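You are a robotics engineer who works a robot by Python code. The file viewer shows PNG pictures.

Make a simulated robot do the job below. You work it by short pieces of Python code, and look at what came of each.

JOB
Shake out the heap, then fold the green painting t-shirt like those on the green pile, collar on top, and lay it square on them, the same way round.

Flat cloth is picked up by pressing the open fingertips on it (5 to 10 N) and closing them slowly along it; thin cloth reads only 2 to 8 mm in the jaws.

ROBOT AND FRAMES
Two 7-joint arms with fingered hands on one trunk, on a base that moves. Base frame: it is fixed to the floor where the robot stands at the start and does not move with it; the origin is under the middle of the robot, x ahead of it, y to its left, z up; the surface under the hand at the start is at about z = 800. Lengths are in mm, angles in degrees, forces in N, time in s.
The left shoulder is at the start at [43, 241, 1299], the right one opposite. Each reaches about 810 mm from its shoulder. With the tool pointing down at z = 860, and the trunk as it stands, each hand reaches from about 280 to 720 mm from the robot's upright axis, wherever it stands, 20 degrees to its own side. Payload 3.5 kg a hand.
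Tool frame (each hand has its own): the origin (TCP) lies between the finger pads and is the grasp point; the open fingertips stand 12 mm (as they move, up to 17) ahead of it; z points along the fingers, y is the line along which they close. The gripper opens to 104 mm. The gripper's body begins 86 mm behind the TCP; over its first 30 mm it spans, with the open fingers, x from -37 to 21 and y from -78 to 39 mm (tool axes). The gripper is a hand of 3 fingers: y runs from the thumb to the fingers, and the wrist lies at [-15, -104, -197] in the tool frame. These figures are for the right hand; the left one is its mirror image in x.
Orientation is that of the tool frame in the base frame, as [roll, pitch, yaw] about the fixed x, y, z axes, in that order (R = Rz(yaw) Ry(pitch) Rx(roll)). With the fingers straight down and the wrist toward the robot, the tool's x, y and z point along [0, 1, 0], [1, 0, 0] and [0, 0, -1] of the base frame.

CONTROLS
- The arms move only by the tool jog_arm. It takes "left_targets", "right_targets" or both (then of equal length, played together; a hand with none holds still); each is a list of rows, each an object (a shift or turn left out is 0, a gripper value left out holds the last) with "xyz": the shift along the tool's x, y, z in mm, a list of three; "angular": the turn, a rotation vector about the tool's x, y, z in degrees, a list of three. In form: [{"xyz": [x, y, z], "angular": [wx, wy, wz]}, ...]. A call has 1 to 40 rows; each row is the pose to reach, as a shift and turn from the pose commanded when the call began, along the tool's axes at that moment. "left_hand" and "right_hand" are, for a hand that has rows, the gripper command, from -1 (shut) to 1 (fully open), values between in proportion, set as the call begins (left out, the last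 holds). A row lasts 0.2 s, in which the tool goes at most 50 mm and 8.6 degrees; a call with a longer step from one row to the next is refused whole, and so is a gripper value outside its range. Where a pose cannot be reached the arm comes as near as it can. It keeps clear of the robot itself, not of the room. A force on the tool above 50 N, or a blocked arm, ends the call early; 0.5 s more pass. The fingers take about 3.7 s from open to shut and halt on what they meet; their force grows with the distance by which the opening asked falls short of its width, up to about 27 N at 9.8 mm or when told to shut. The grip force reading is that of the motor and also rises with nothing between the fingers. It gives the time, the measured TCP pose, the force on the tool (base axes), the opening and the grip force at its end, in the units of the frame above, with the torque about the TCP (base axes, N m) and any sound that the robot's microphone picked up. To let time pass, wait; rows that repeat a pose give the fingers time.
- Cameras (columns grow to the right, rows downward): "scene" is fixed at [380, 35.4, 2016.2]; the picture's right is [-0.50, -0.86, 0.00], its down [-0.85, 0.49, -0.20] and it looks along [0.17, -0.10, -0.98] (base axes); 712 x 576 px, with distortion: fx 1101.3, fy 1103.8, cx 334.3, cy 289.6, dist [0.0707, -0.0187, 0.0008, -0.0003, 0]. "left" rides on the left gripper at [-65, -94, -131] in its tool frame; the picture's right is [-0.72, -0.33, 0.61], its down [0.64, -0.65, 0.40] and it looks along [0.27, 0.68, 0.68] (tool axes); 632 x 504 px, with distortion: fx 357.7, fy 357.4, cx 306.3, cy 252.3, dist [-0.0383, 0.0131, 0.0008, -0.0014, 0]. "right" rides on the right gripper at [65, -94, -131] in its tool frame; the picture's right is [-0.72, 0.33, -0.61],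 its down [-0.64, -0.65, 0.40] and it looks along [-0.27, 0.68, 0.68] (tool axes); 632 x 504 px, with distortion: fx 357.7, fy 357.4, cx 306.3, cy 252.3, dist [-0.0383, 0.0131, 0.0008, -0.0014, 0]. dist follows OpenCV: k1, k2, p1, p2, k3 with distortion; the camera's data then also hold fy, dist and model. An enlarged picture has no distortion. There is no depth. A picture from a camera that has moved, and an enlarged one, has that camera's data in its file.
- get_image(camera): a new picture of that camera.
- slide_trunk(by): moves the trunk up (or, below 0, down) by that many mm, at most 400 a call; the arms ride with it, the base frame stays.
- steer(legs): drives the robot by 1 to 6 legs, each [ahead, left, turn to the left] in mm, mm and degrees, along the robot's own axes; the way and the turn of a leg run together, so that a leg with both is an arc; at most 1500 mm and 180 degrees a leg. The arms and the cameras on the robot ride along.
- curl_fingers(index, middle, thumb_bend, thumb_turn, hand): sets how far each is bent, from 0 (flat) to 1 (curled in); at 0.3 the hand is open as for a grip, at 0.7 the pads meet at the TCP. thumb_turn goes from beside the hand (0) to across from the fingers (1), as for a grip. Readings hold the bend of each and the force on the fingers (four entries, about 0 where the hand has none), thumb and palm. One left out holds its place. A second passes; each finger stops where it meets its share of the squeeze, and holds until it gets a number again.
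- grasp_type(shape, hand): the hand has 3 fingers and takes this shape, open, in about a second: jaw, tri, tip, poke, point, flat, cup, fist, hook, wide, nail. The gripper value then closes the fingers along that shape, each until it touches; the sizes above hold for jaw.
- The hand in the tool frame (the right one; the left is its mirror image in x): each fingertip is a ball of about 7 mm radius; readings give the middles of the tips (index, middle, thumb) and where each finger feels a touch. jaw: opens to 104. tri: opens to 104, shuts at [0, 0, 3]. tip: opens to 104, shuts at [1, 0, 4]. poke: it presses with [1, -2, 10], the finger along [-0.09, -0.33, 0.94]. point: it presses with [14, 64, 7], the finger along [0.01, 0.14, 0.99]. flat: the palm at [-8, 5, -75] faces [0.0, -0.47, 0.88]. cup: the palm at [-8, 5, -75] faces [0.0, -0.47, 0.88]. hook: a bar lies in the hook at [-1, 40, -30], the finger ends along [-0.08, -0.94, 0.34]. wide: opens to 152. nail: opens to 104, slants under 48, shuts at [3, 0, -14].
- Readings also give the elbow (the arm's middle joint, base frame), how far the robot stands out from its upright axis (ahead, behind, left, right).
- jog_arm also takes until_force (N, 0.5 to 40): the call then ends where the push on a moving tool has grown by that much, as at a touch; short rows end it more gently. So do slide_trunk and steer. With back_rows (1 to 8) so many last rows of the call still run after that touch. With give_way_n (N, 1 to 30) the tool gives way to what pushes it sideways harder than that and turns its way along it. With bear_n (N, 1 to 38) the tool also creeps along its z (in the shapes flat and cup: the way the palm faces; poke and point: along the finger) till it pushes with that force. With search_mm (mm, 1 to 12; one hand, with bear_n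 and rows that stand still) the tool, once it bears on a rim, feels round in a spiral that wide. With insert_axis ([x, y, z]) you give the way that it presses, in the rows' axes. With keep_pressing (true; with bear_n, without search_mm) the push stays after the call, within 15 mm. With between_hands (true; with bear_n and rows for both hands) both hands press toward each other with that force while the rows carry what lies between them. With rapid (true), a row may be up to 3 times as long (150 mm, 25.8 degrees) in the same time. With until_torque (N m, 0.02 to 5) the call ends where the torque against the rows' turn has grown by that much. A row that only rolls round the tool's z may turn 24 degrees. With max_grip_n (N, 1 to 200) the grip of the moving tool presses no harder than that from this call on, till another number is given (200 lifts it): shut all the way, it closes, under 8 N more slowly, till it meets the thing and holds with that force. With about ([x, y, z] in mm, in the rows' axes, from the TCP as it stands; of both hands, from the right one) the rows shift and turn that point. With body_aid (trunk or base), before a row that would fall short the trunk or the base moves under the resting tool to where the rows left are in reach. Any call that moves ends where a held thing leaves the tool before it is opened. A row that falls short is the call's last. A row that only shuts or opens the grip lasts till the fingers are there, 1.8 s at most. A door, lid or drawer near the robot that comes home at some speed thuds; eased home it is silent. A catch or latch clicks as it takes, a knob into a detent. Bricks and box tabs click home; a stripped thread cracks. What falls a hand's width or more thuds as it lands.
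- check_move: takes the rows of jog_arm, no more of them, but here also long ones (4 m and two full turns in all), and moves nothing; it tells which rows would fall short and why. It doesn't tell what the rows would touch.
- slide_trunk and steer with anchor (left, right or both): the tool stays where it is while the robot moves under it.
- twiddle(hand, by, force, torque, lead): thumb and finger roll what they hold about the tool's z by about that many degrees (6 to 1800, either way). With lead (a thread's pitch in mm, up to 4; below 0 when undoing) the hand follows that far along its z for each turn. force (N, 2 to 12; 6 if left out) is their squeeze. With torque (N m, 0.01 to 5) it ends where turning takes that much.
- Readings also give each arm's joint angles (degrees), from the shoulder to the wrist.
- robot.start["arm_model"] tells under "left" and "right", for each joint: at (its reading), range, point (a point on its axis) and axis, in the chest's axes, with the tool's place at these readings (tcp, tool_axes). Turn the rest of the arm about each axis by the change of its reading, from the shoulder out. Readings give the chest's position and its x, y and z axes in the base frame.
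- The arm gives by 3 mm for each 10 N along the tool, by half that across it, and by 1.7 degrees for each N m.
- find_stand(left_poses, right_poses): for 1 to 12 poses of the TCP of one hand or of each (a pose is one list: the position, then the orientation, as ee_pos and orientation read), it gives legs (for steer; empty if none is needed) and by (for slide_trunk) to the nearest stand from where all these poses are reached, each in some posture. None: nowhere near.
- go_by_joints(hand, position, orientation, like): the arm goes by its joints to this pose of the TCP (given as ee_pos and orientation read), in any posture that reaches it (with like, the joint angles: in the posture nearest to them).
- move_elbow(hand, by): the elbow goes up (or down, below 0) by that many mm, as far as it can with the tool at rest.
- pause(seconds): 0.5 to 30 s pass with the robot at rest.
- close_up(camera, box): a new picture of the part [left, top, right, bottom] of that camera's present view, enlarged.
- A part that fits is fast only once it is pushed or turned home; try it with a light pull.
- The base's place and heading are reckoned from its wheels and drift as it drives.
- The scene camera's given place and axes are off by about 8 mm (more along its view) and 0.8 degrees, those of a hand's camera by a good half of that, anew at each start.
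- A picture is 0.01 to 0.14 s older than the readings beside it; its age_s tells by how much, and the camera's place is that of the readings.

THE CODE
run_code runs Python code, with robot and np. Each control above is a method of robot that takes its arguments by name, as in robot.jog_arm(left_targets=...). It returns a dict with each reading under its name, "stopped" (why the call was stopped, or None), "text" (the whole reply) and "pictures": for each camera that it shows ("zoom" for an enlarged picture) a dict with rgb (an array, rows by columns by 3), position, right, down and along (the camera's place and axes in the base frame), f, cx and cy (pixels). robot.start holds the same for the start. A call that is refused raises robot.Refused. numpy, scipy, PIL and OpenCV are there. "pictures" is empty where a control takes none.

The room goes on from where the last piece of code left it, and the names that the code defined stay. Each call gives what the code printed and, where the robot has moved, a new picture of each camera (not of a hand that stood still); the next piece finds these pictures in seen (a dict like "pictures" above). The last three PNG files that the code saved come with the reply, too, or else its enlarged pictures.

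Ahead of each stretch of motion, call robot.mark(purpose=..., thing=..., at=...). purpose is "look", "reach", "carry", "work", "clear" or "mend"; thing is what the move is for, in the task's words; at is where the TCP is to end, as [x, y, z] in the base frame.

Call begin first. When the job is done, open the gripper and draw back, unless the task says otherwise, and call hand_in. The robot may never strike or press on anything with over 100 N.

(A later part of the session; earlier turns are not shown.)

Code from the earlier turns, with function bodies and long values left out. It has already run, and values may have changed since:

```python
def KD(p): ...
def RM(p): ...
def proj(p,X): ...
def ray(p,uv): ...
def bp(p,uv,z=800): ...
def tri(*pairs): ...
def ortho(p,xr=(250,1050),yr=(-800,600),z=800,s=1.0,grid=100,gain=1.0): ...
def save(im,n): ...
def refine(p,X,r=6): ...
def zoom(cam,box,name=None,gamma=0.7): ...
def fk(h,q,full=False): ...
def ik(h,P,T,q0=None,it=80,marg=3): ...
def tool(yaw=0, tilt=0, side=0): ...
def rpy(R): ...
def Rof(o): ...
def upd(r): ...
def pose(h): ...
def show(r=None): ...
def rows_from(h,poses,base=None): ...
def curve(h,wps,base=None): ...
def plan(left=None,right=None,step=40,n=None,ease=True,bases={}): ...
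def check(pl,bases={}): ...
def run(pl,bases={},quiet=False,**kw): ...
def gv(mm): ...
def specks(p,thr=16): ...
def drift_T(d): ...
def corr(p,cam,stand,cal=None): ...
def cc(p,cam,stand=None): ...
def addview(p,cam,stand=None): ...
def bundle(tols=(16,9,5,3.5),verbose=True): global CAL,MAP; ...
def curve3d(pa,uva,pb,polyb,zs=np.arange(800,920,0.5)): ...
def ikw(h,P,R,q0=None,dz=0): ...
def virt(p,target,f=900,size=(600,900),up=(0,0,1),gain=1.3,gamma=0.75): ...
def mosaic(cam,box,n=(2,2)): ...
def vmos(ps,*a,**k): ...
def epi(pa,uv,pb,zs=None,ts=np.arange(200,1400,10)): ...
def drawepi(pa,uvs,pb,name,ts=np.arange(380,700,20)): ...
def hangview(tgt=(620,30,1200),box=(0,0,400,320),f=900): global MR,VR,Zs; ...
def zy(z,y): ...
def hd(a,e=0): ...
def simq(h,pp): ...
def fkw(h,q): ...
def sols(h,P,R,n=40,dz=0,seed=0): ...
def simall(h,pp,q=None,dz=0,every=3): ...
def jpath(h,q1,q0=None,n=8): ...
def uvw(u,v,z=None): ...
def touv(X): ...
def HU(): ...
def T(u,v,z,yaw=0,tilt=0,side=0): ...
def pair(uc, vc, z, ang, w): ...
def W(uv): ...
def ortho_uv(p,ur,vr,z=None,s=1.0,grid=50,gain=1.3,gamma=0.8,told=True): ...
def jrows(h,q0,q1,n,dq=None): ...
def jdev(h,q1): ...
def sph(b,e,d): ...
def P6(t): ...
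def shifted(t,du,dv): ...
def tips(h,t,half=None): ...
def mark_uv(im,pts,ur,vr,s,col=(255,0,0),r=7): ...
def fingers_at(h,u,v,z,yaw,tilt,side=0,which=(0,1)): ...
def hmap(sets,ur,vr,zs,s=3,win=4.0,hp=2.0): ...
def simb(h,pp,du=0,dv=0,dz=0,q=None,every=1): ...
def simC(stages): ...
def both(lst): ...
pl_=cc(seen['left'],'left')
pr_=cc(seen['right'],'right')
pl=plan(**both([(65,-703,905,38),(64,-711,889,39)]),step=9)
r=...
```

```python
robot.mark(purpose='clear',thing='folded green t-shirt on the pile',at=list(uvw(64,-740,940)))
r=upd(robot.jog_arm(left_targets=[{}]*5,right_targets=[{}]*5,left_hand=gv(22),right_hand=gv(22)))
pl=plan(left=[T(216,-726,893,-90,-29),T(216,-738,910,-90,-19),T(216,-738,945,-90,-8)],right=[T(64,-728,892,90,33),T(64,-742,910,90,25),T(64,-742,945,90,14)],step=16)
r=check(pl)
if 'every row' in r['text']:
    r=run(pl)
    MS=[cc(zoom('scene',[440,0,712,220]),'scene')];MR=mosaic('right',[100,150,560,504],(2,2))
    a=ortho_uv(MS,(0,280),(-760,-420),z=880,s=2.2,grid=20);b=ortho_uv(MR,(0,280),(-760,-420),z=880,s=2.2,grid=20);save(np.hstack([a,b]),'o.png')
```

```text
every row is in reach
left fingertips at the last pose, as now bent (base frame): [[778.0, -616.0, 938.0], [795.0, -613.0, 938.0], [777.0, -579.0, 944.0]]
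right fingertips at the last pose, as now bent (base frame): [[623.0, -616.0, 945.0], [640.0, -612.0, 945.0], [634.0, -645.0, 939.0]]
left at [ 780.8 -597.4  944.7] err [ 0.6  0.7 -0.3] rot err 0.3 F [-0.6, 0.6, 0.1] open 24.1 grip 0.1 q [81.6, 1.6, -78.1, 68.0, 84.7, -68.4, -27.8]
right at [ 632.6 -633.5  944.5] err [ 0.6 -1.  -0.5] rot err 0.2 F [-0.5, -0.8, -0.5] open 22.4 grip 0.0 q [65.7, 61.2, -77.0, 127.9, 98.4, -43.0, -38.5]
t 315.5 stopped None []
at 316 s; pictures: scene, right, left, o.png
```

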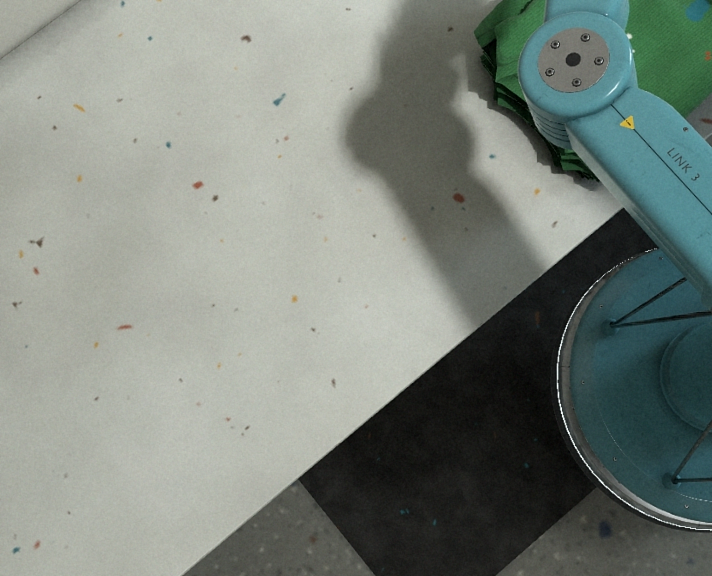

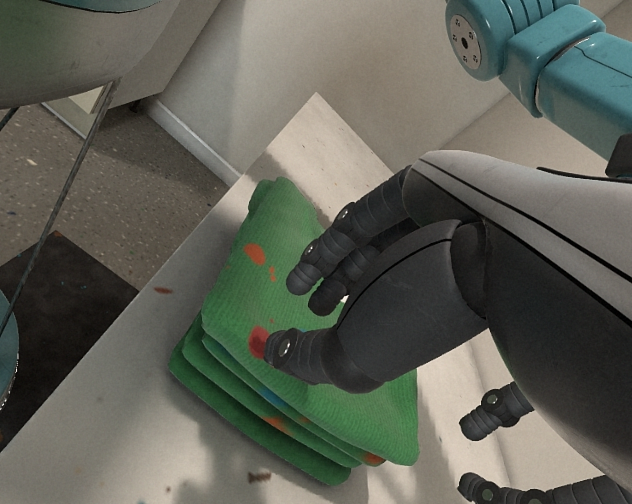

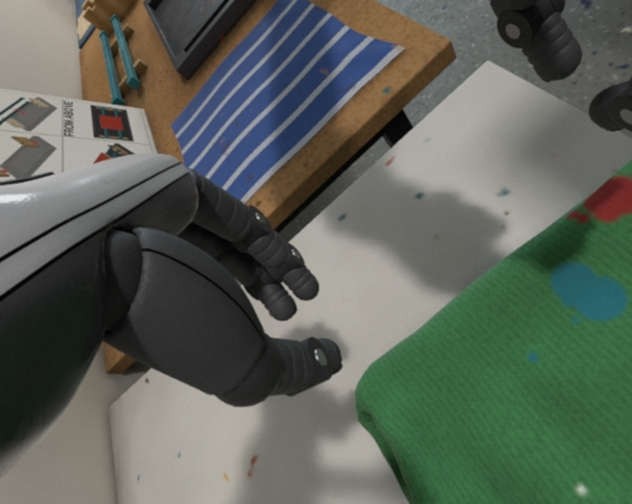

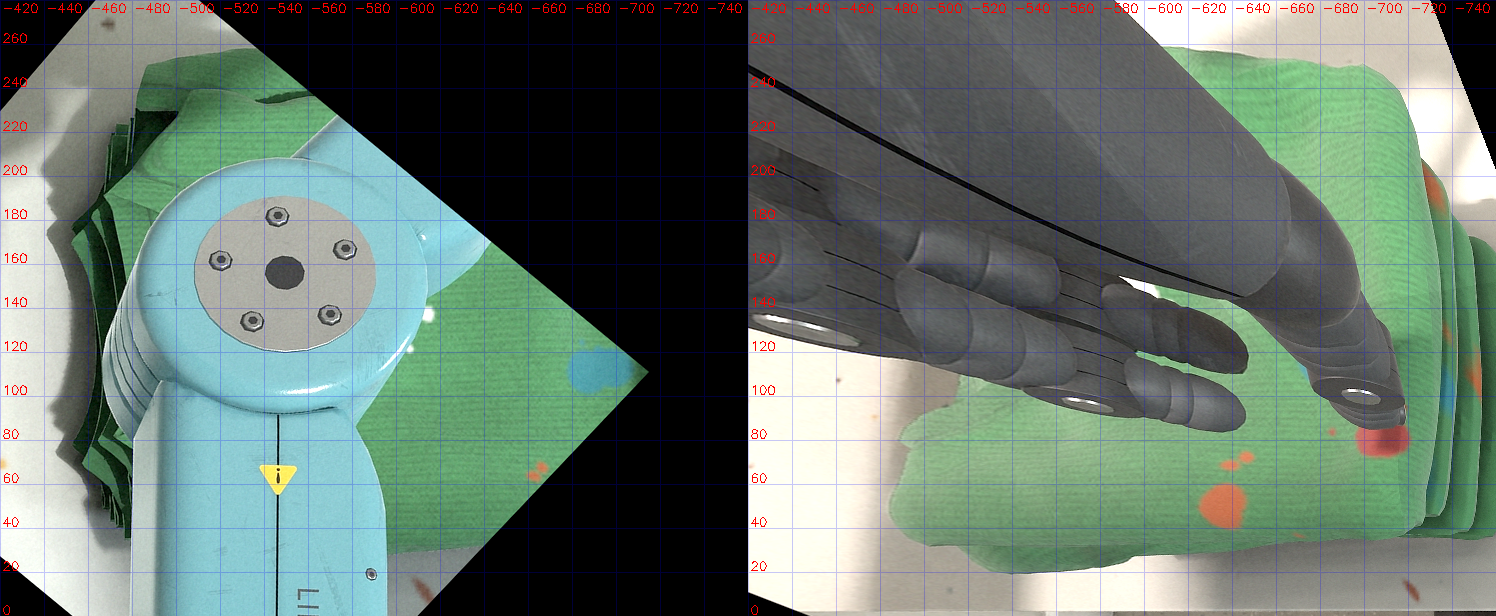

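```python
robot.mark(purpose='reach',thing='sides of the folded t-shirt on the pile, to square it',at=list(uvw(285,-530,868)))
pl=plan(left=[T(262,-660,950,-90,-2),T(292,-500,925,-88,0)],right=[T(20,-690,948,88,8),T(-8,-560,925,85,0)],step=36)
simb('right',pl['right'],every=3);simb('left',pl['left'],every=3)
r=check(pl)
if 'every row' in r['text']:
    r=run(pl,left_hand=gv(56),right_hand=gv(50))
    MS=[cc(zoom('scene',[440,0,712,220]),'scene')]
```

```text
0 [54, -734, 946] [67, 60, -78, 131, 93, -43, -31] 0.1 elb [-57, -1129, 1131] wr [68, -880, 1114]
   3 [13, -675, 947] [69, 46, -82, 139, 67, -52, 3] 0.1 elb [-6, -1080, 1111] wr [22, -802, 1130]
   6 [-6, -601, 936] [69, 25, -85, 134, 54, -64, 20] 0.0 elb [42, -987, 1083] wr [0, -714, 1127]
   8 [-8, -560, 925] [69, 15, -87, 127, 51, -68, 24] 0.5 elb [54, -935, 1075] wr [-3, -665, 1121]
   0 [228, -723, 947] [81, 4, -77, 68, 86, -68, -30] 0.4 elb [88, -409, 1139] wr [242, -642, 1154]
   3 [266, -638, 949] [79, 16, -72, 69, 93, -69, -43] 0.0 elb [80, -344, 1132] wr [280, -539, 1149]
   6 [284, -546, 937] [76, 27, -69, 69, 98, -71, -54] 0.1 elb [62, -290, 1125] wr [296, -443, 1134]
   8 [292, -500, 925] [75, 31, -67, 66, 100, -72, -61] 0.3 elb [52, -270, 1122] wr [303, -395, 1121]
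right hand would fall short: row 7, 8, 9 (row 7: the arm would meet the robot's body; short by 16.0 mm and 1.0 degrees; the last pose is in reach with the trunk moved by 100.0 mm; with body_aid the robot looks for a place from which the rows are in reach)
left fingertips at the last pose, as now bent (base frame): [[805.0, -369.0, 921.0], [821.0, -365.0, 921.0], [802.0, -332.0, 922.0]]
right fingertips at the last pose, as now bent (base frame): [[517.0, -451.0, 922.0], [534.0, -449.0, 922.0], [527.0, -487.0, 923.0]]
at 316 s; pictures: scene
```

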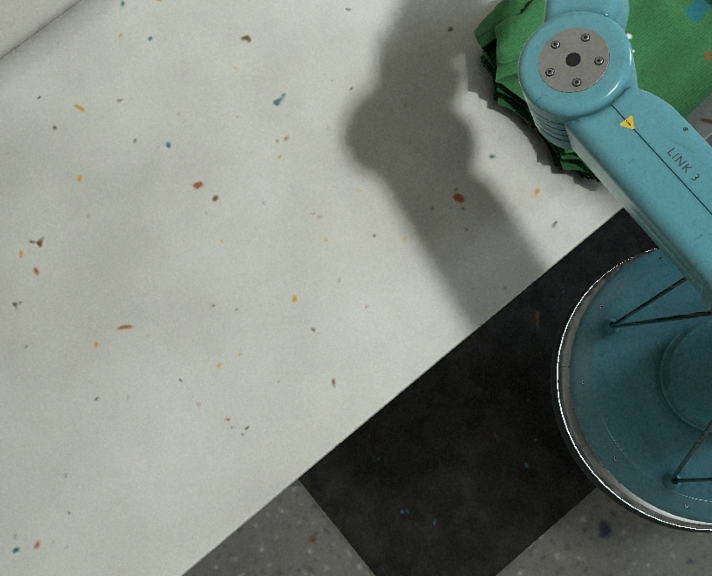

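```python
pl=plan(left=[T(262,-660,950,-88,-2),T(292,-500,925,-85,0)],right=[T(25,-690,948,95,8),T(0,-565,925,100,0)],step=36)
r=check(pl)
if 'every row' in r['text']:
    r=run(pl,left_hand=gv(56),right_hand=gv(50))
    MS=[cc(zoom('scene',[440,0,712,220]),'scene')]
```

```text
every row is in reach
left fingertips at the last pose, as now bent (base frame): [[806.0, -369.0, 921.0], [822.0, -364.0, 921.0], [801.0, -332.0, 922.0]]
right fingertips at the last pose, as now bent (base frame): [[521.0, -457.0, 922.0], [537.0, -450.0, 922.0], [541.0, -489.0, 923.0]]
left at [ 806.5 -350.2  924.9] err [-0.4 -0.5 -0.1] rot err 0.2 F [-0.1, 0.5, 0.6] open 54.9 grip 0.2 q [73.3, 31.4, -65.6, 68.6, 97.3, -71.2, -56.6]
right at [ 533.6 -471.8  925.4] err [-0.2  0.1  0.4] rot err 0.3 F [0.1, -1.0, -0.2] open 50.0 grip 0.1 q [73.1, 16.8, -87.8, 120.7, 66.9, -60.1, 2.0]
t 317.8 stopped None []
at 318 s; pictures: scene, right, left, 569_zoom.png
```

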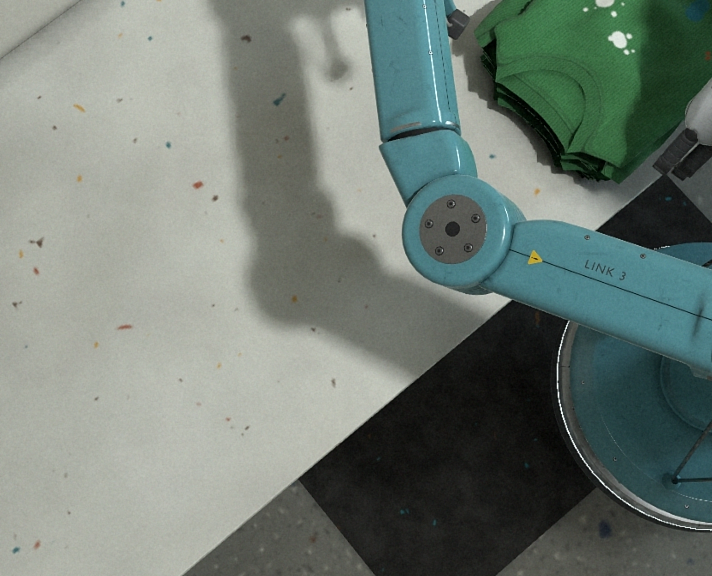

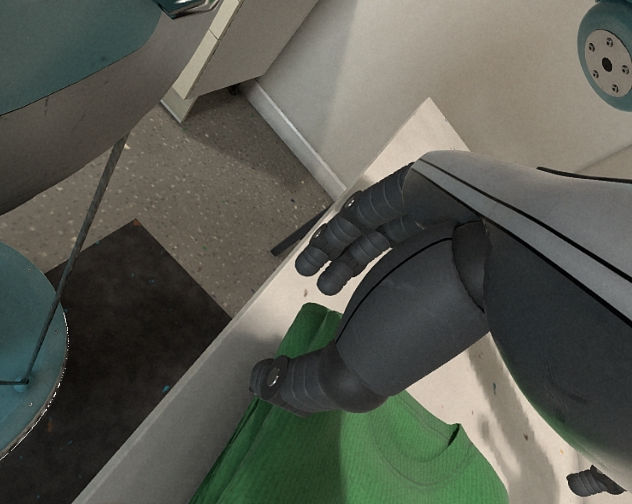

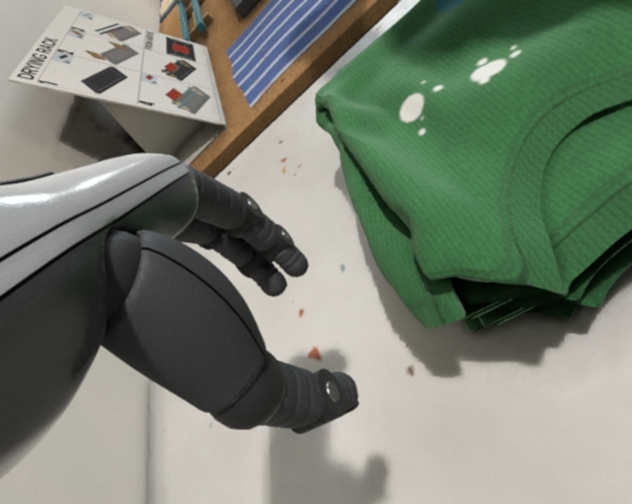

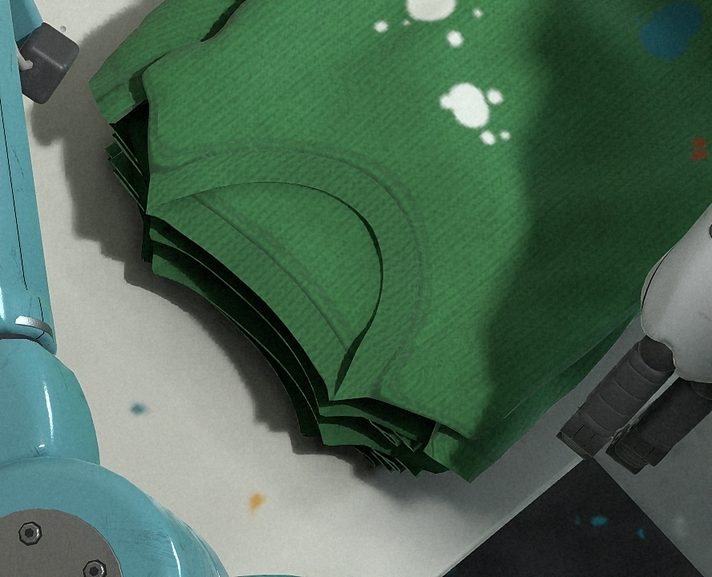

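```python
ZS=cc(zoom('scene',[465,0,565,81],'s.png'),'scene')
ZL=cc(zoom('left',[300,80,632,345],'l.png'),'left')
ZR=cc(zoom('right',[150,280,430,504],'r.png'),'right')
ML=mosaic('left',[300,0,632,380],(2,2));MSS=mosaic('scene',[460,0,700,200],(2,2));MR=mosaic('right',[150,280,540,504],(2,2))
ur,vr=(0,280),(-730,-450)
Z,Cf=hmap([ML,MSS,MR],ur,vr,np.arange(835,915,0.5))
print('     ',*['%4d'%v for v in range(-470,-725,-15)])
for u in list(range(260,215,-8))+list(range(205,50,-20))+list(range(48,15,-7)):
    print('%4d '%u,*[('%4.0f'%Z[int((ur[1]-u)*3),int((vr[1]-v)*3)] if Cf[int((ur[1]-u)*3),int((vr[1]-v)*3)]>0.4 else '   .') for v in range(-470,-725,-15)])
```

```text
-470 -485 -500 -515 -530 -545 -560 -575 -590 -605 -620 -635 -650 -665 -680 -695 -710
 260     .    .    .    .    .    .    .    .    .    .    .    .    .    .    .    .    .
 252     .    .    .  866    .    .    .    .    .    .    .    .    .    .    .    .    .
 244     .    .    .    .  868  874  870    .    .    .    .    .    .    .    .    .    .
 236     .    .    .    .    .  876    .    .    .    .    .    .    .    .    .    .    .
 228     .    .  893    .    .  877    .    .    .    .    .    .    .    .    .    .    .
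 220     .    .    .    .  880  883  882    .    .    .    .    .    .    .    .    .    .
 205     .  880    .    .    .  872    .  843    .    .    .    .    .    .    .    .    .
 185     .    .    .    .    .    .  902  896    .    .    .    .    .    .    .    .    .
 165     .    .    .    .    .    .    .    .  892  886    .    .    .    .    .    .    .
 145     .    .    .    .    .    .    .  884    .    .  881  876  854  854    .    .    .
 125     .    .  870    .    .    .    .    .  876    .  880  882    .  886    .    .    .
 105     .    .    .    .  841    .    .    .    .  884  876  868    .  871    .    .    .
  85     .    .    .    .    .    .    .    .    .    .    .    .    .    .    .    .    .
  65     .    .    .    .    .    .    .    .    .  880    .    .    .    .    .    .    .
  48     .    .    .    .    .    .    .    .  892    .    .    .    .    .    .    .    .
  41     .    .    .    .    .    .    .    .    .    .    .    .    .    .    .    .    .
  34     .    .    .  874    .    .    .  852    .    .    .    .    .    .    .    .    .
  27     .    .    .    .    .    .    .    .    .    .    .    .    .    .    .    .    .
  20     .    .    .    .    .    .    .    .    .    .    .    .    .    .    .    .    .
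at 318 s; pictures: s.png, l.png, r.png
```

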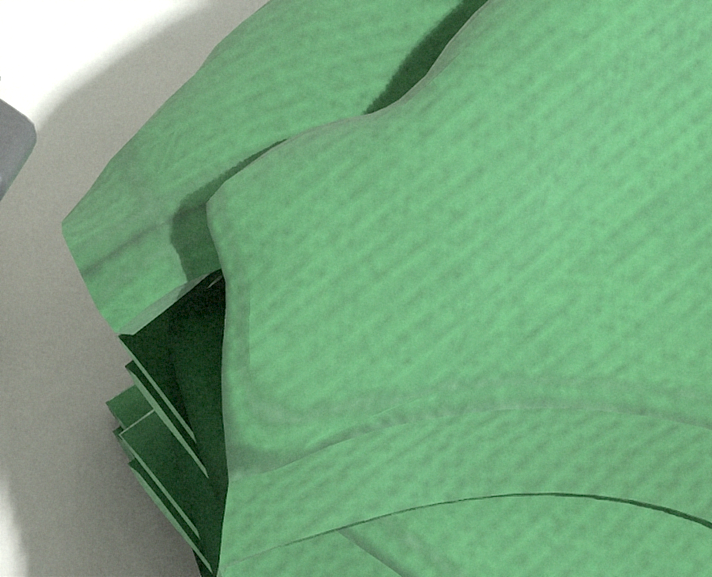

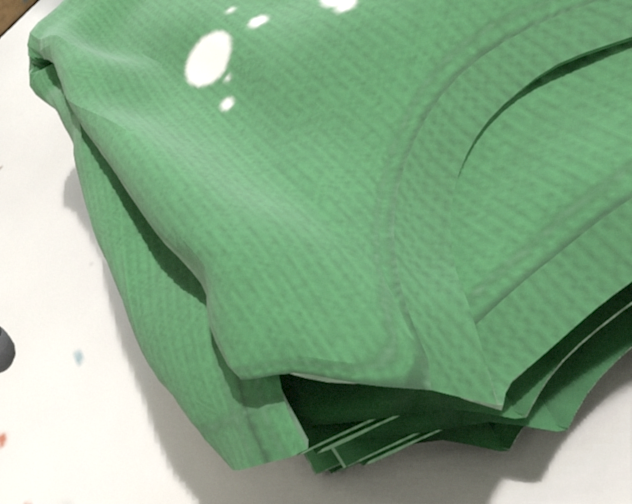

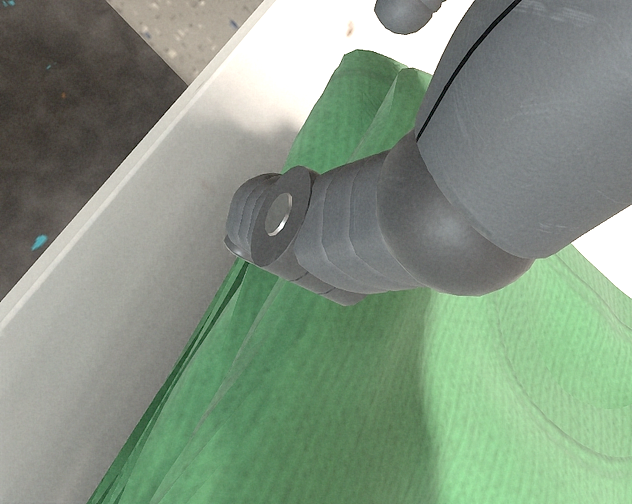

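```python
for nm,a,b in (('far hem corner',(63,228),(232,470)),('flap corner',(120,334),(306,452)),('far shoulder',(208,205),(243,376)),('far neck',(215,570),(502,407)),('pile hem corner',(107,403),(316,473)),('shadow start',(366,113),(206,303)),('lip mid',(215,45),(148,357))):
    X,e=tri((ZS,a),(ZL,b));print(nm,touv(X).round(0),e)
Z2=cc(zoom('scene',[570,120,670,201],'s.png'),'scene')
for z in (855,865,875): print(z,'near lip',[touv(bp(ZR,uv,z)).round(0).tolist() for uv in ((345,52),(290,150),(250,265),(170,390),(100,503))])
a=ortho_uv(MSS,(0,290),(-760,-430),z=872,s=2.2,grid=20);b=ortho_uv(ML,(0,290),(-760,-430),z=872,s=2.2,grid=20);save(np.hstack([a,b]),'o.png')
```

```text
far hem corner [ 262. -505.  837.] [1.0, 1.0]
flap corner [ 238. -492.  854.] [0.1, 0.1]
far shoulder [ 236. -503.  890.] [0.8, 0.8]
far neck [ 194. -471.  873.] [0.3, 0.3]
pile hem corner [ 244. -505.  798.] [0.4, 0.4]
shadow start [ 234. -535.  882.] [0.6, 0.6]
lip mid [ 251. -514.  907.] [1.2, 1.2]
855 near lip [[22.0, -494.0, 855.0], [26.0, -537.0, 855.0], [35.0, -572.0, 855.0], [35.0, -608.0, 855.0], [35.0, -634.0, 855.0]]
865 near lip [[19.0, -503.0, 865.0], [22.0, -544.0, 865.0], [31.0, -577.0, 865.0], [31.0, -611.0, 865.0], [31.0, -636.0, 865.0]]
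875 near lip [[16.0, -511.0, 875.0], [19.0, -550.0, 875.0], [27.0, -582.0, 875.0], [27.0, -614.0, 875.0], [27.0, -638.0, 875.0]]
at 318 s; pictures: s.png, o.png
```

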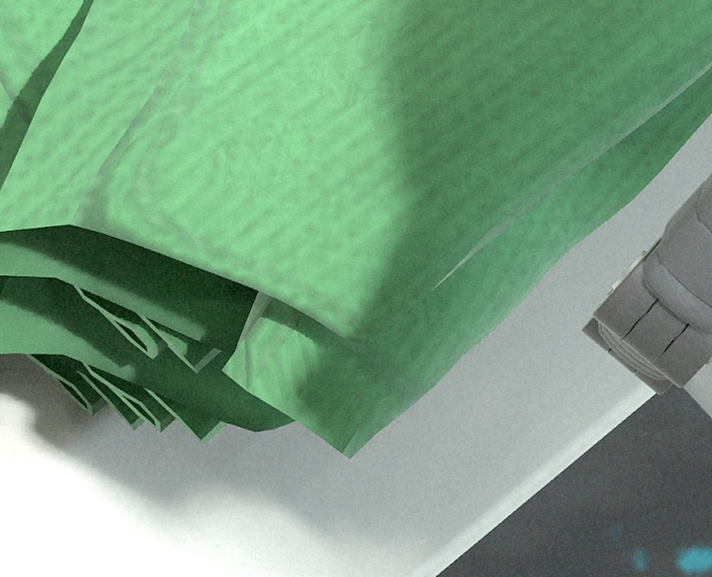

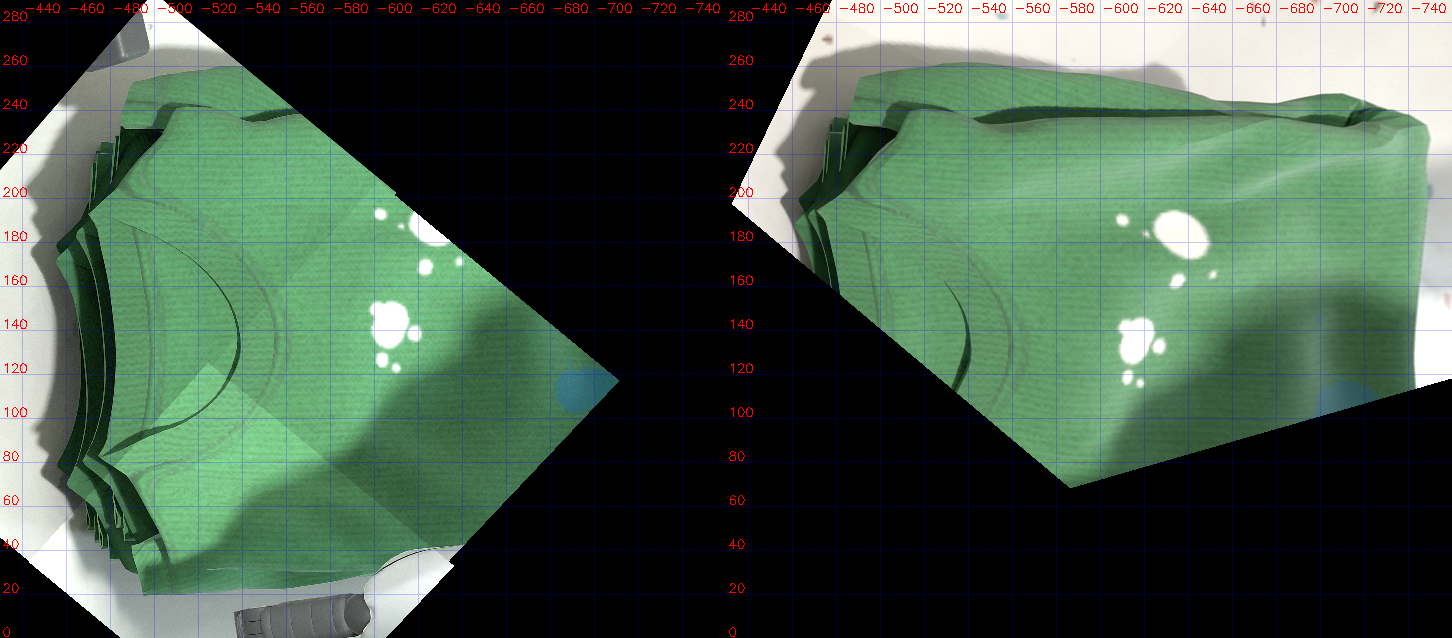

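```python
robot.mark(purpose='work',thing='square the sides of the folded t-shirt on the pile',at=list(uvw(248,-545,873)))
pl=plan(left=[T(287,-540,885,-85,0),T(282,-545,836,-85,0)],right=[T(-1,-545,885,100,0),T(0,-540,841,100,0)],step=28)
r=check(pl)
if 'every row' in r['text']:
    r=run(pl)
    pl=plan(left=[T(272,-545,840,-85,0),T(257,-545,861,-85,0),T(247,-545,874,-85,0)],right=[T(5,-540,844,100,0),T(16,-540,860,100,0),T(26,-540,872,100,0)],step=7)
    r=check(pl)
    if 'every row' in r['text']:
        r=run(pl)
        print(touv(tips('left',pose('left'))).round(1),touv(tips('right',pose('right'))).round(1))
        ZS=cc(zoom('scene',[455,0,705,202],'s.png'),'scene');ZL=cc(zoom('left',[230,160,560,425],'l.png'),'left');ZR=cc(zoom('right',[150,200,480,465],'r.png'),'right')
```

```text
every row is in reach
left fingertips at the last pose, as now bent (base frame): [[810.0, -431.0, 833.0], [827.0, -426.0, 833.0], [796.0, -361.0, 833.0]]
right fingertips at the last pose, as now bent (base frame): [[511.0, -419.0, 837.0], [527.0, -413.0, 837.0], [541.0, -477.0, 838.0]]
left at [ 806.2 -396.3  835.8] err [ 0.1 -0.5 -0.2] rot err 0.2 F [-0.5, 0.4, 0.6] open 54.9 grip 0.0 q [66.7, 24.2, -69.9, 62.0, 94.5, -61.0, -60.3]
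right at [ 528.7 -447.3  841.3] err [-0.1  0.1  0.3] rot err 0.5 F [-0.2, -0.2, 0.1] open 50.0 grip 0.1 q [65.9, 12.1, -95.3, 108.9, 59.2, -52.4, -3.1]
t 319.1 stopped None []
every row is in reach
left fingertips at the last pose, as now bent (base frame): [[776.0, -438.0, 871.0], [792.0, -433.0, 871.0], [761.0, -368.0, 872.0]]
right fingertips at the last pose, as now bent (base frame): [[537.0, -414.0, 868.0], [553.0, -408.0, 868.0], [567.0, -473.0, 869.0]]
left at [ 771.9 -402.6  874.4] err [0.1 0.2 0.4] rot err 0.3 F [0.2, 0.3, -0.3] open 54.9 grip 0.0 q [67.2, 31.8, -69.8, 79.4, 91.9, -62.1, -48.1]
right at [ 554.2 -442.   872. ] err [-0.1  0.2  0. ] rot err 0.3 F [-0.3, -0.7, -0.3] open 50.0 grip 0.1 q [69.8, 12.6, -91.8, 107.8, 66.3, -53.8, -6.0]
t 321.4 stopped None []
[[ 244.3 -580.8  870.3]
 [ 261.4 -578.7  870.7]
 [ 243.8 -507.5  871.1]] [[  14.3 -508.8  868.4]
 [  31.8 -505.8  868.3]
 [  31.7 -572.3  869.5]]
at 321 s; pictures: scene, right, left, s.png, l.png, r.png
```

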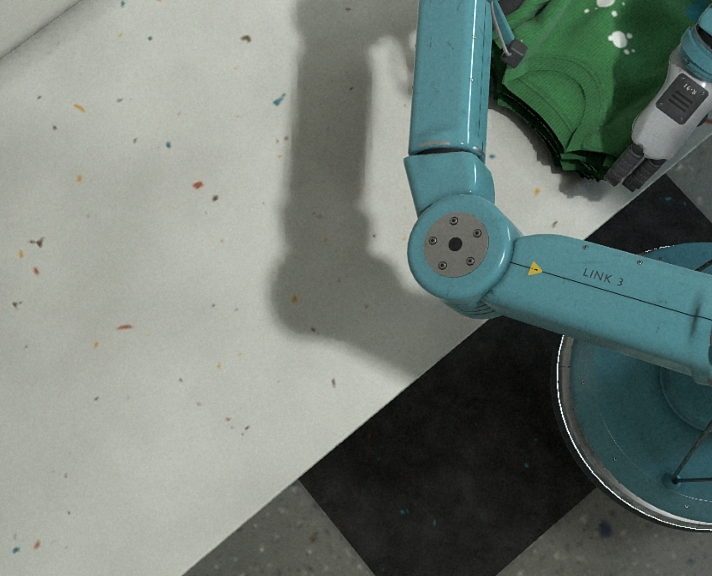

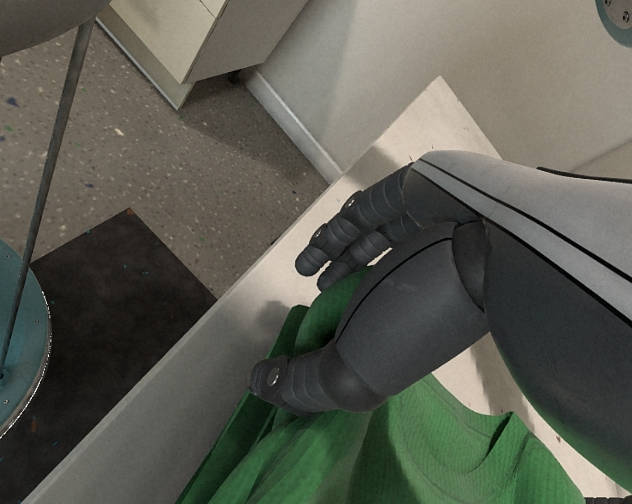

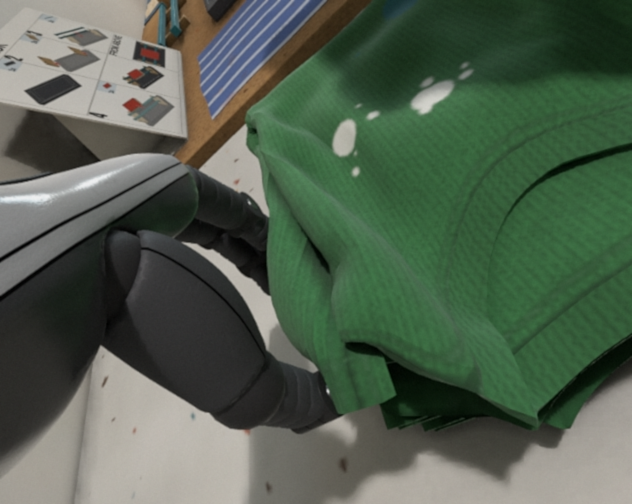

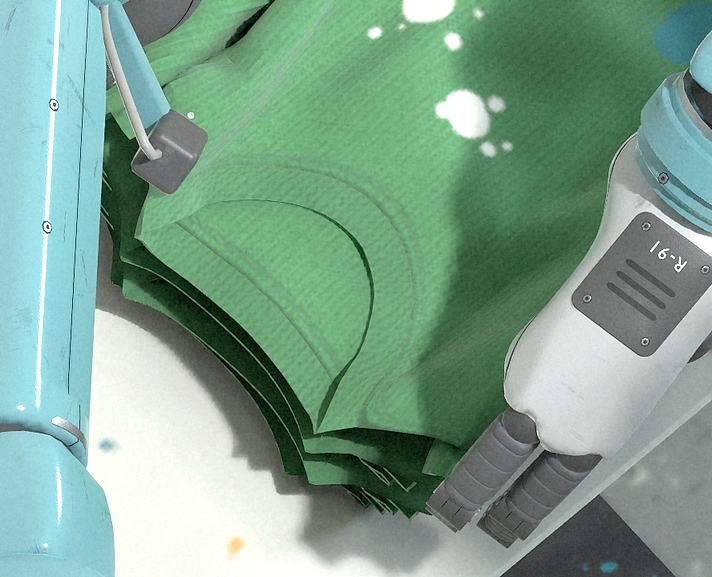

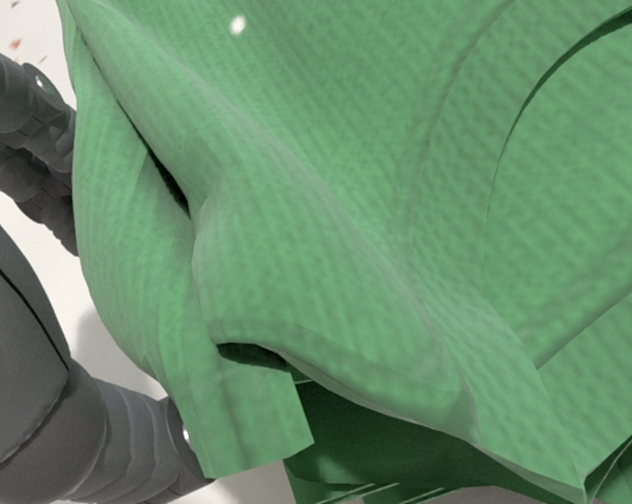

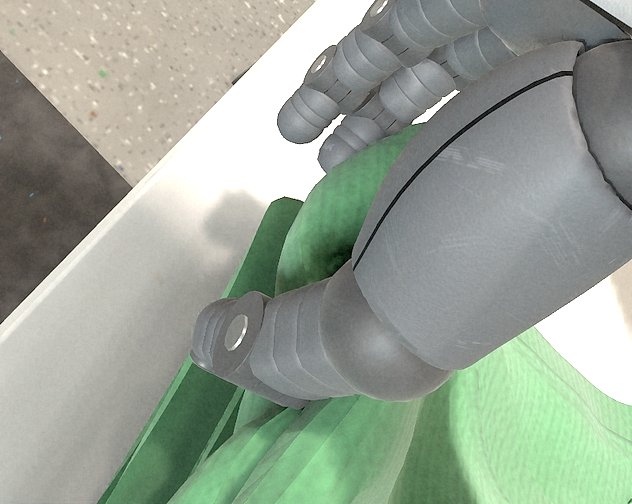

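```python
pl=plan(left=[T(248,-546,859,-85,0)],right=[T(25,-541,858,100,0)],n=3)
r=run(pl)
robot.mark(purpose='clear',thing='folded green t-shirt on the pile',at=list(uvw(290,-510,925)))
pl=plan(left=[T(272,-546,858,-85,0),T(288,-540,872,-85,0),T(292,-505,922,-85,0)],right=[T(6,-541,857,100,0),T(-4,-545,872,101,0),T(-2,-565,922,101,0)],step=16)
r=check(pl)
if 'every row' in r['text']:
    r=run(pl)
    ML=mosaic('left',[300,0,632,380],(2,2));MSS=mosaic('scene',[460,0,700,200],(2,2))
    a=ortho_uv(MSS,(0,290),(-760,-430),z=872,s=2.2,grid=20);b=ortho_uv(ML,(0,290),(-760,-430),z=872,s=2.2,grid=20);save(np.hstack([a,b]),'o.png')
```

```text
left at [ 774.1 -403.5  860.9] err [1.1 0.1 1.9] rot err 0.4 F [1.8, 1.3, 4.4] open 55.6 grip 0.0 q [65.8, 31.0, -69.8, 77.7, 91.5, -60.7, -50.0]
right at [ 553.3 -443.8  857.9] err [-0.2 -0.4 -0.1] rot err 0.3 F [0.1, -0.2, 0.5] open 50.0 grip 0.1 q [68.4, 12.8, -92.8, 106.8, 65.1, -52.6, -6.9]
t 322.4 stopped None []
every row is in reach
left fingertips at the last pose, as now bent (base frame): [[811.0, -390.0, 916.0], [827.0, -385.0, 916.0], [797.0, -320.0, 918.0]]
right fingertips at the last pose, as now bent (base frame): [[514.0, -445.0, 918.0], [530.0, -438.0, 918.0], [545.0, -502.0, 919.0]]
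left at [ 806.6 -354.8  920.6] err [-1.3 -0.2 -1.4] rot err 0.3 F [-0.4, 0.6, 0.2] open 56.0 grip 0.0 q [73.7, 31.3, -67.0, 69.1, 97.6, -69.9, -55.9]
right at [ 532.1 -472.2  922.2] err [0.2 0.1 0.2] rot err 0.3 F [0.0, -0.3, -0.5] open 50.0 grip 0.1 q [73.4, 16.6, -88.2, 120.8, 67.0, -60.2, 1.3]
t 324.7 stopped None []
at 325 s; pictures: scene, right, left, o.png
```

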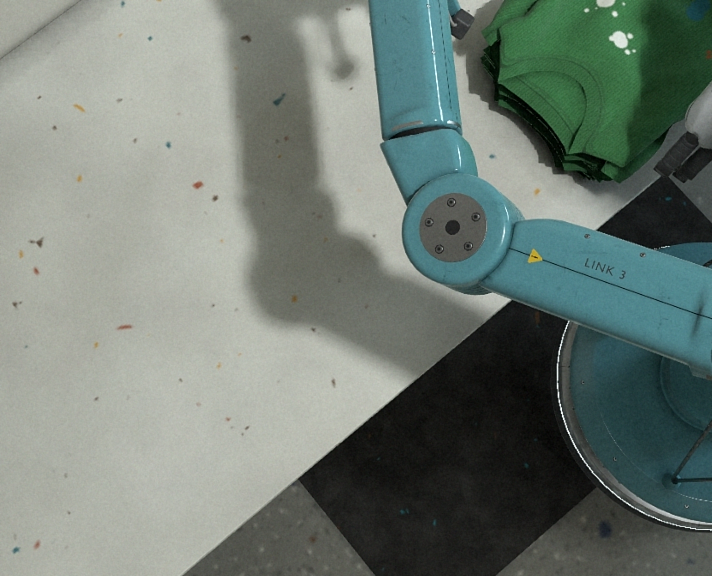

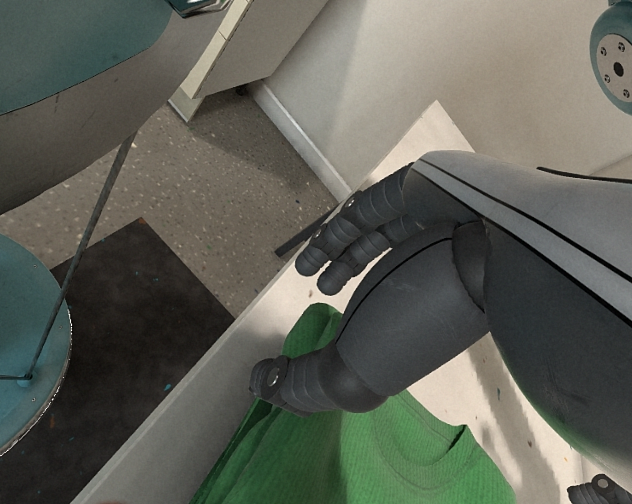

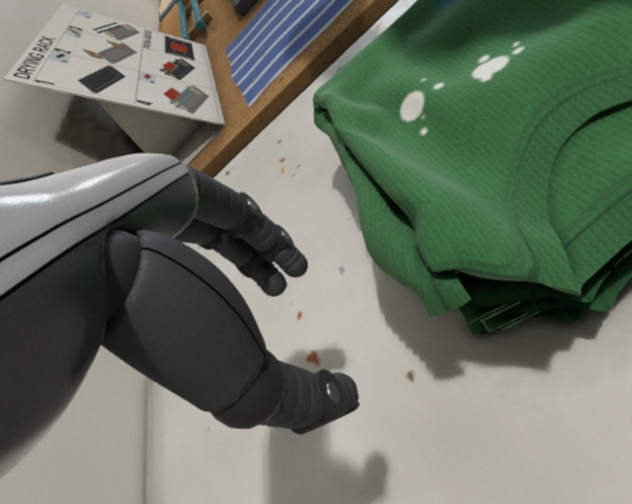

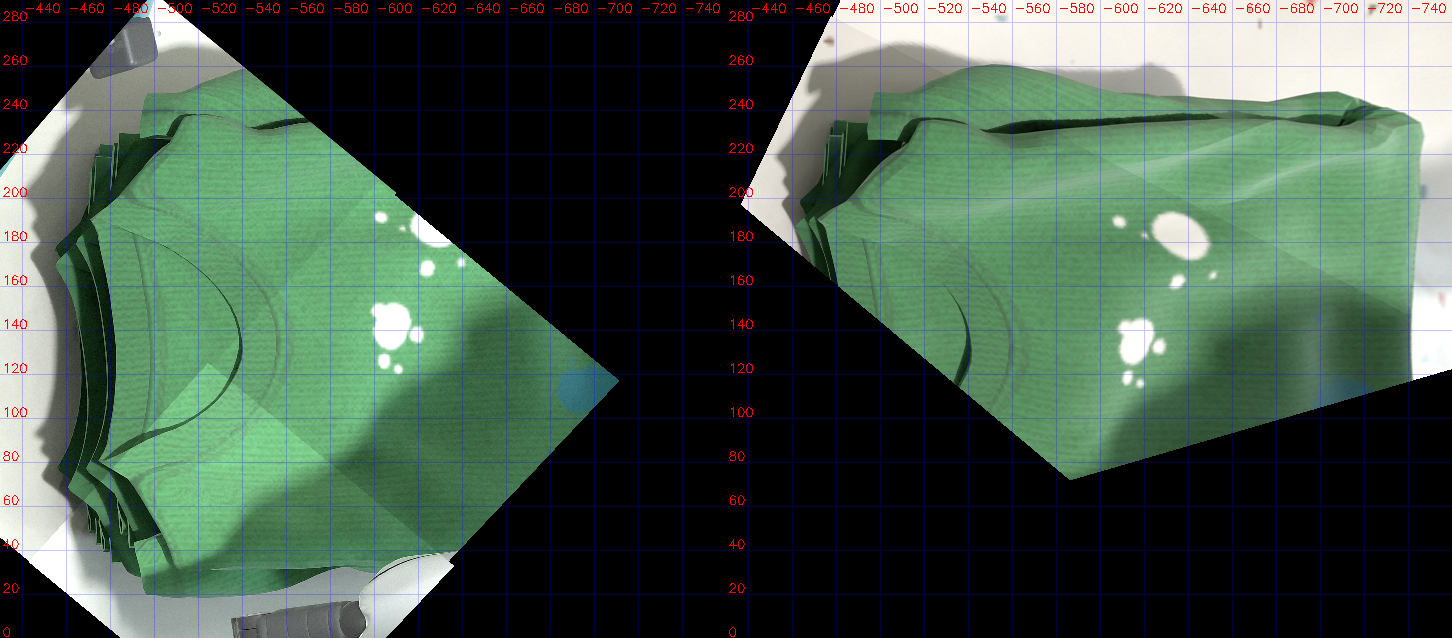

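```python
robot.mark(purpose='work',thing='square the sides of the folded t-shirt on the pile',at=list(uvw(233,-542,870)))
pl=plan(left=[T(288,-536,885,-84,0),T(283,-542,851,-83,0)],right=[T(-2,-535,885,103,0),T(-1,-528,852,104,0)],step=28)
r=check(pl)
if 'every row' in r['text']:
    r=run(pl,left_hand=gv(30),right_hand=gv(26))
    pl=plan(left=[T(270,-542,853,-83,0),T(252,-542,866,-83,0),T(231,-542,871,-83,0)],right=[T(7,-528,854,104,0),T(22,-528,865,104,0),T(41,-528,869,104,0)],step=7)
    r=check(pl)
    if 'every row' in r['text']:
        r=run(pl)
        print(touv(tips('left',pose('left'))).round(1),touv(tips('right',pose('right'))).round(1))
        ZS=cc(zoom('scene',[455,0,705,202],'s.png'),'scene');ZL=cc(zoom('left',[230,160,632,480],'l.png'),'left');ZR=cc(zoom('right',[150,200,480,465],'r.png'),'right')
```

```text
every row is in reach
left fingertips at the last pose, as now bent (base frame): [[812.0, -428.0, 847.0], [828.0, -422.0, 847.0], [795.0, -359.0, 848.0]]
right fingertips at the last pose, as now bent (base frame): [[506.0, -409.0, 848.0], [521.0, -402.0, 848.0], [540.0, -465.0, 849.0]]
left at [ 806.1 -392.6  850.6] err [-0.4  0.  -0.4] rot err 0.4 F [-0.4, 0.5, 0.9] open 29.0 grip 0.1 q [67.9, 26.0, -70.3, 65.1, 94.4, -60.9, -55.8]
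right at [ 524.8 -435.9  851.4] err [-0.6 -0.  -0.6] rot err 0.3 F [0.1, -0.5, -0.1] open 25.5 grip 0.0 q [67.5, 9.5, -94.6, 106.5, 64.6, -53.0, -7.8]
t 326.1 stopped None []
every row is in reach
left fingertips at the last pose, as now bent (base frame): [[756.0, -425.0, 867.0], [773.0, -420.0, 867.0], [749.0, -382.0, 868.0]]
right fingertips at the last pose, as now bent (base frame): [[553.0, -412.0, 866.0], [568.0, -404.0, 866.0], [576.0, -445.0, 866.0]]
left at [ 755.9 -403.6  871.9] err [ 0.4 -0.5  0.9] rot err 0.3 F [0.5, 0.1, 2.2] open 28.7 grip 0.3 q [66.2, 35.1, -71.2, 86.0, 89.3, -59.3, -42.6]
right at [ 566.9 -427.5  870.5] err [ 0.3 -0.   1.5] rot err 0.2 F [-0.8, -0.5, 1.7] open 23.8 grip 0.1 q [70.8, 9.7, -91.1, 101.1, 73.2, -53.5, -15.9]
t 328.7 stopped None []
[[ 226.2 -563.9  867.6]
 [ 244.8 -563.3  867.9]
 [ 228.6 -519.7  868.9]] [[  29.9 -510.9  866.5]
 [  48.7 -508.1  867.7]
 [  47.  -549.5  867.3]]
at 329 s; pictures: scene, right, left, s.png, l.png, r.png
```

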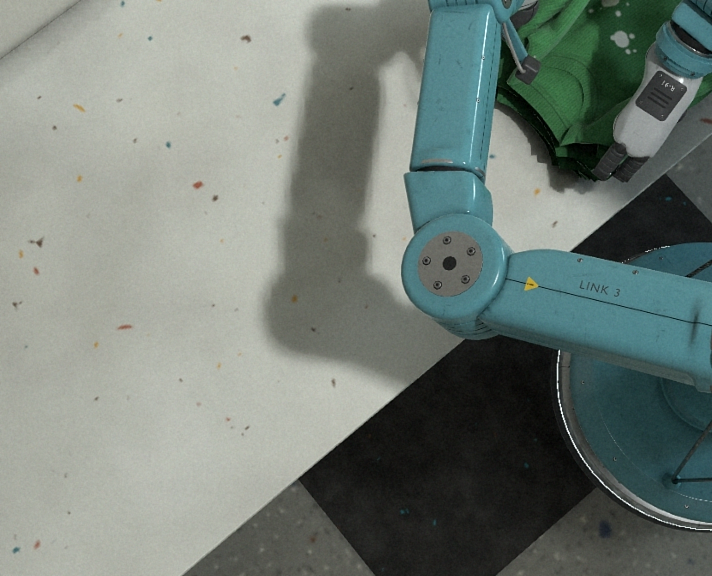

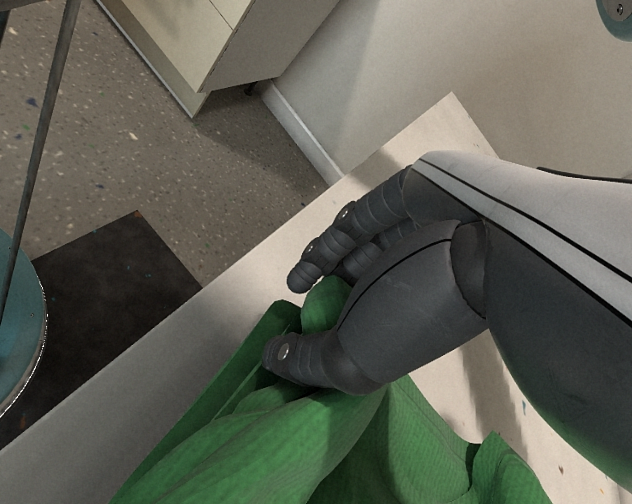

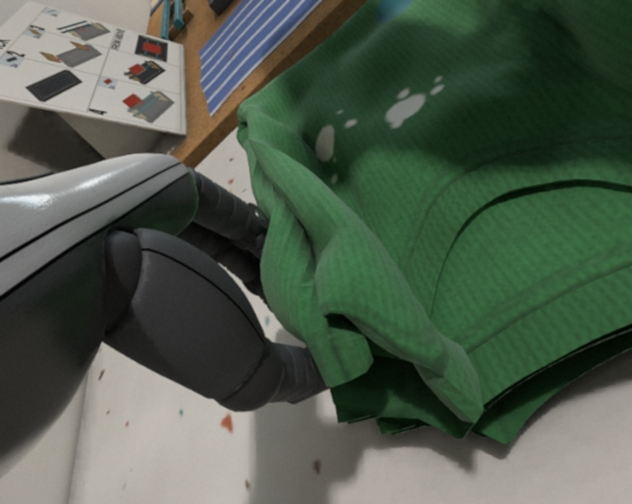

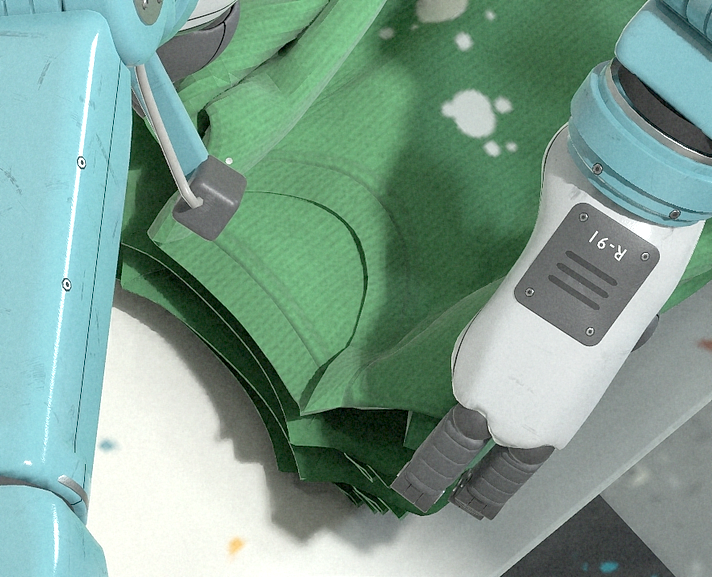

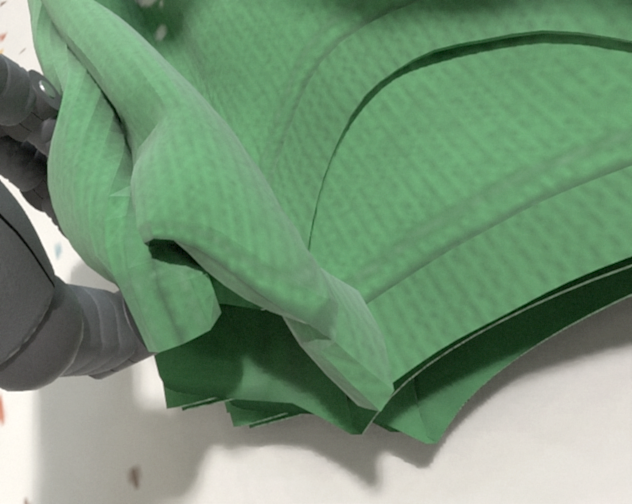

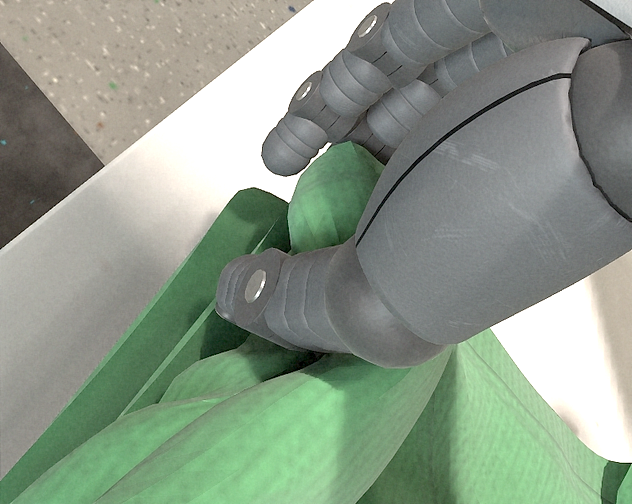

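```python
robot.mark(purpose='clear',thing='folded green t-shirt on the pile',at=list(uvw(290,-505,922)))
pl=plan(left=[T(233,-542,876,-83,0),T(266,-542,876,-83,0),T(288,-536,888,-84,0),T(292,-505,922,-85,0)],right=[T(39,-528,874,104,0),T(10,-528,874,104,0),T(-4,-536,886,103,0),T(-2,-565,922,101,0)],step=12)
r=check(pl)
if 'every row' in r['text']:
    r=run(pl)
    ML=mosaic('left',[300,0,632,380],(2,2));MSS=mosaic('scene',[460,0,700,200],(2,2))
    a=ortho_uv(MSS,(0,290),(-760,-430),z=872,s=2.2,grid=20);b=ortho_uv(ML,(0,290),(-760,-430),z=872,s=2.2,grid=20);save(np.hstack([a,b]),'o.png')
```

```text
every row is in reach
left fingertips at the last pose, as now bent (base frame): [[808.0, -377.0, 917.0], [824.0, -372.0, 917.0], [801.0, -332.0, 918.0]]
right fingertips at the last pose, as now bent (base frame): [[519.0, -457.0, 917.0], [534.0, -449.0, 917.0], [541.0, -491.0, 918.0]]
left at [ 808.3 -354.4  921.2] err [ 0.4  0.2 -0.8] rot err 0.3 F [-0.1, -0.1, 0.3] open 31.5 grip 0.1 q [74.3, 31.2, -67.8, 68.2, 98.9, -69.6, -56.9]
right at [ 532.4 -472.1  921.2] err [ 0.5  0.2 -0.8] rot err 0.3 F [0.0, -0.6, -0.3] open 25.9 grip 0.0 q [74.2, 16.6, -89.2, 120.7, 67.1, -59.2, 1.6]
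t 331.7 stopped None []
at 332 s; pictures: scene, right, left, o.png
```

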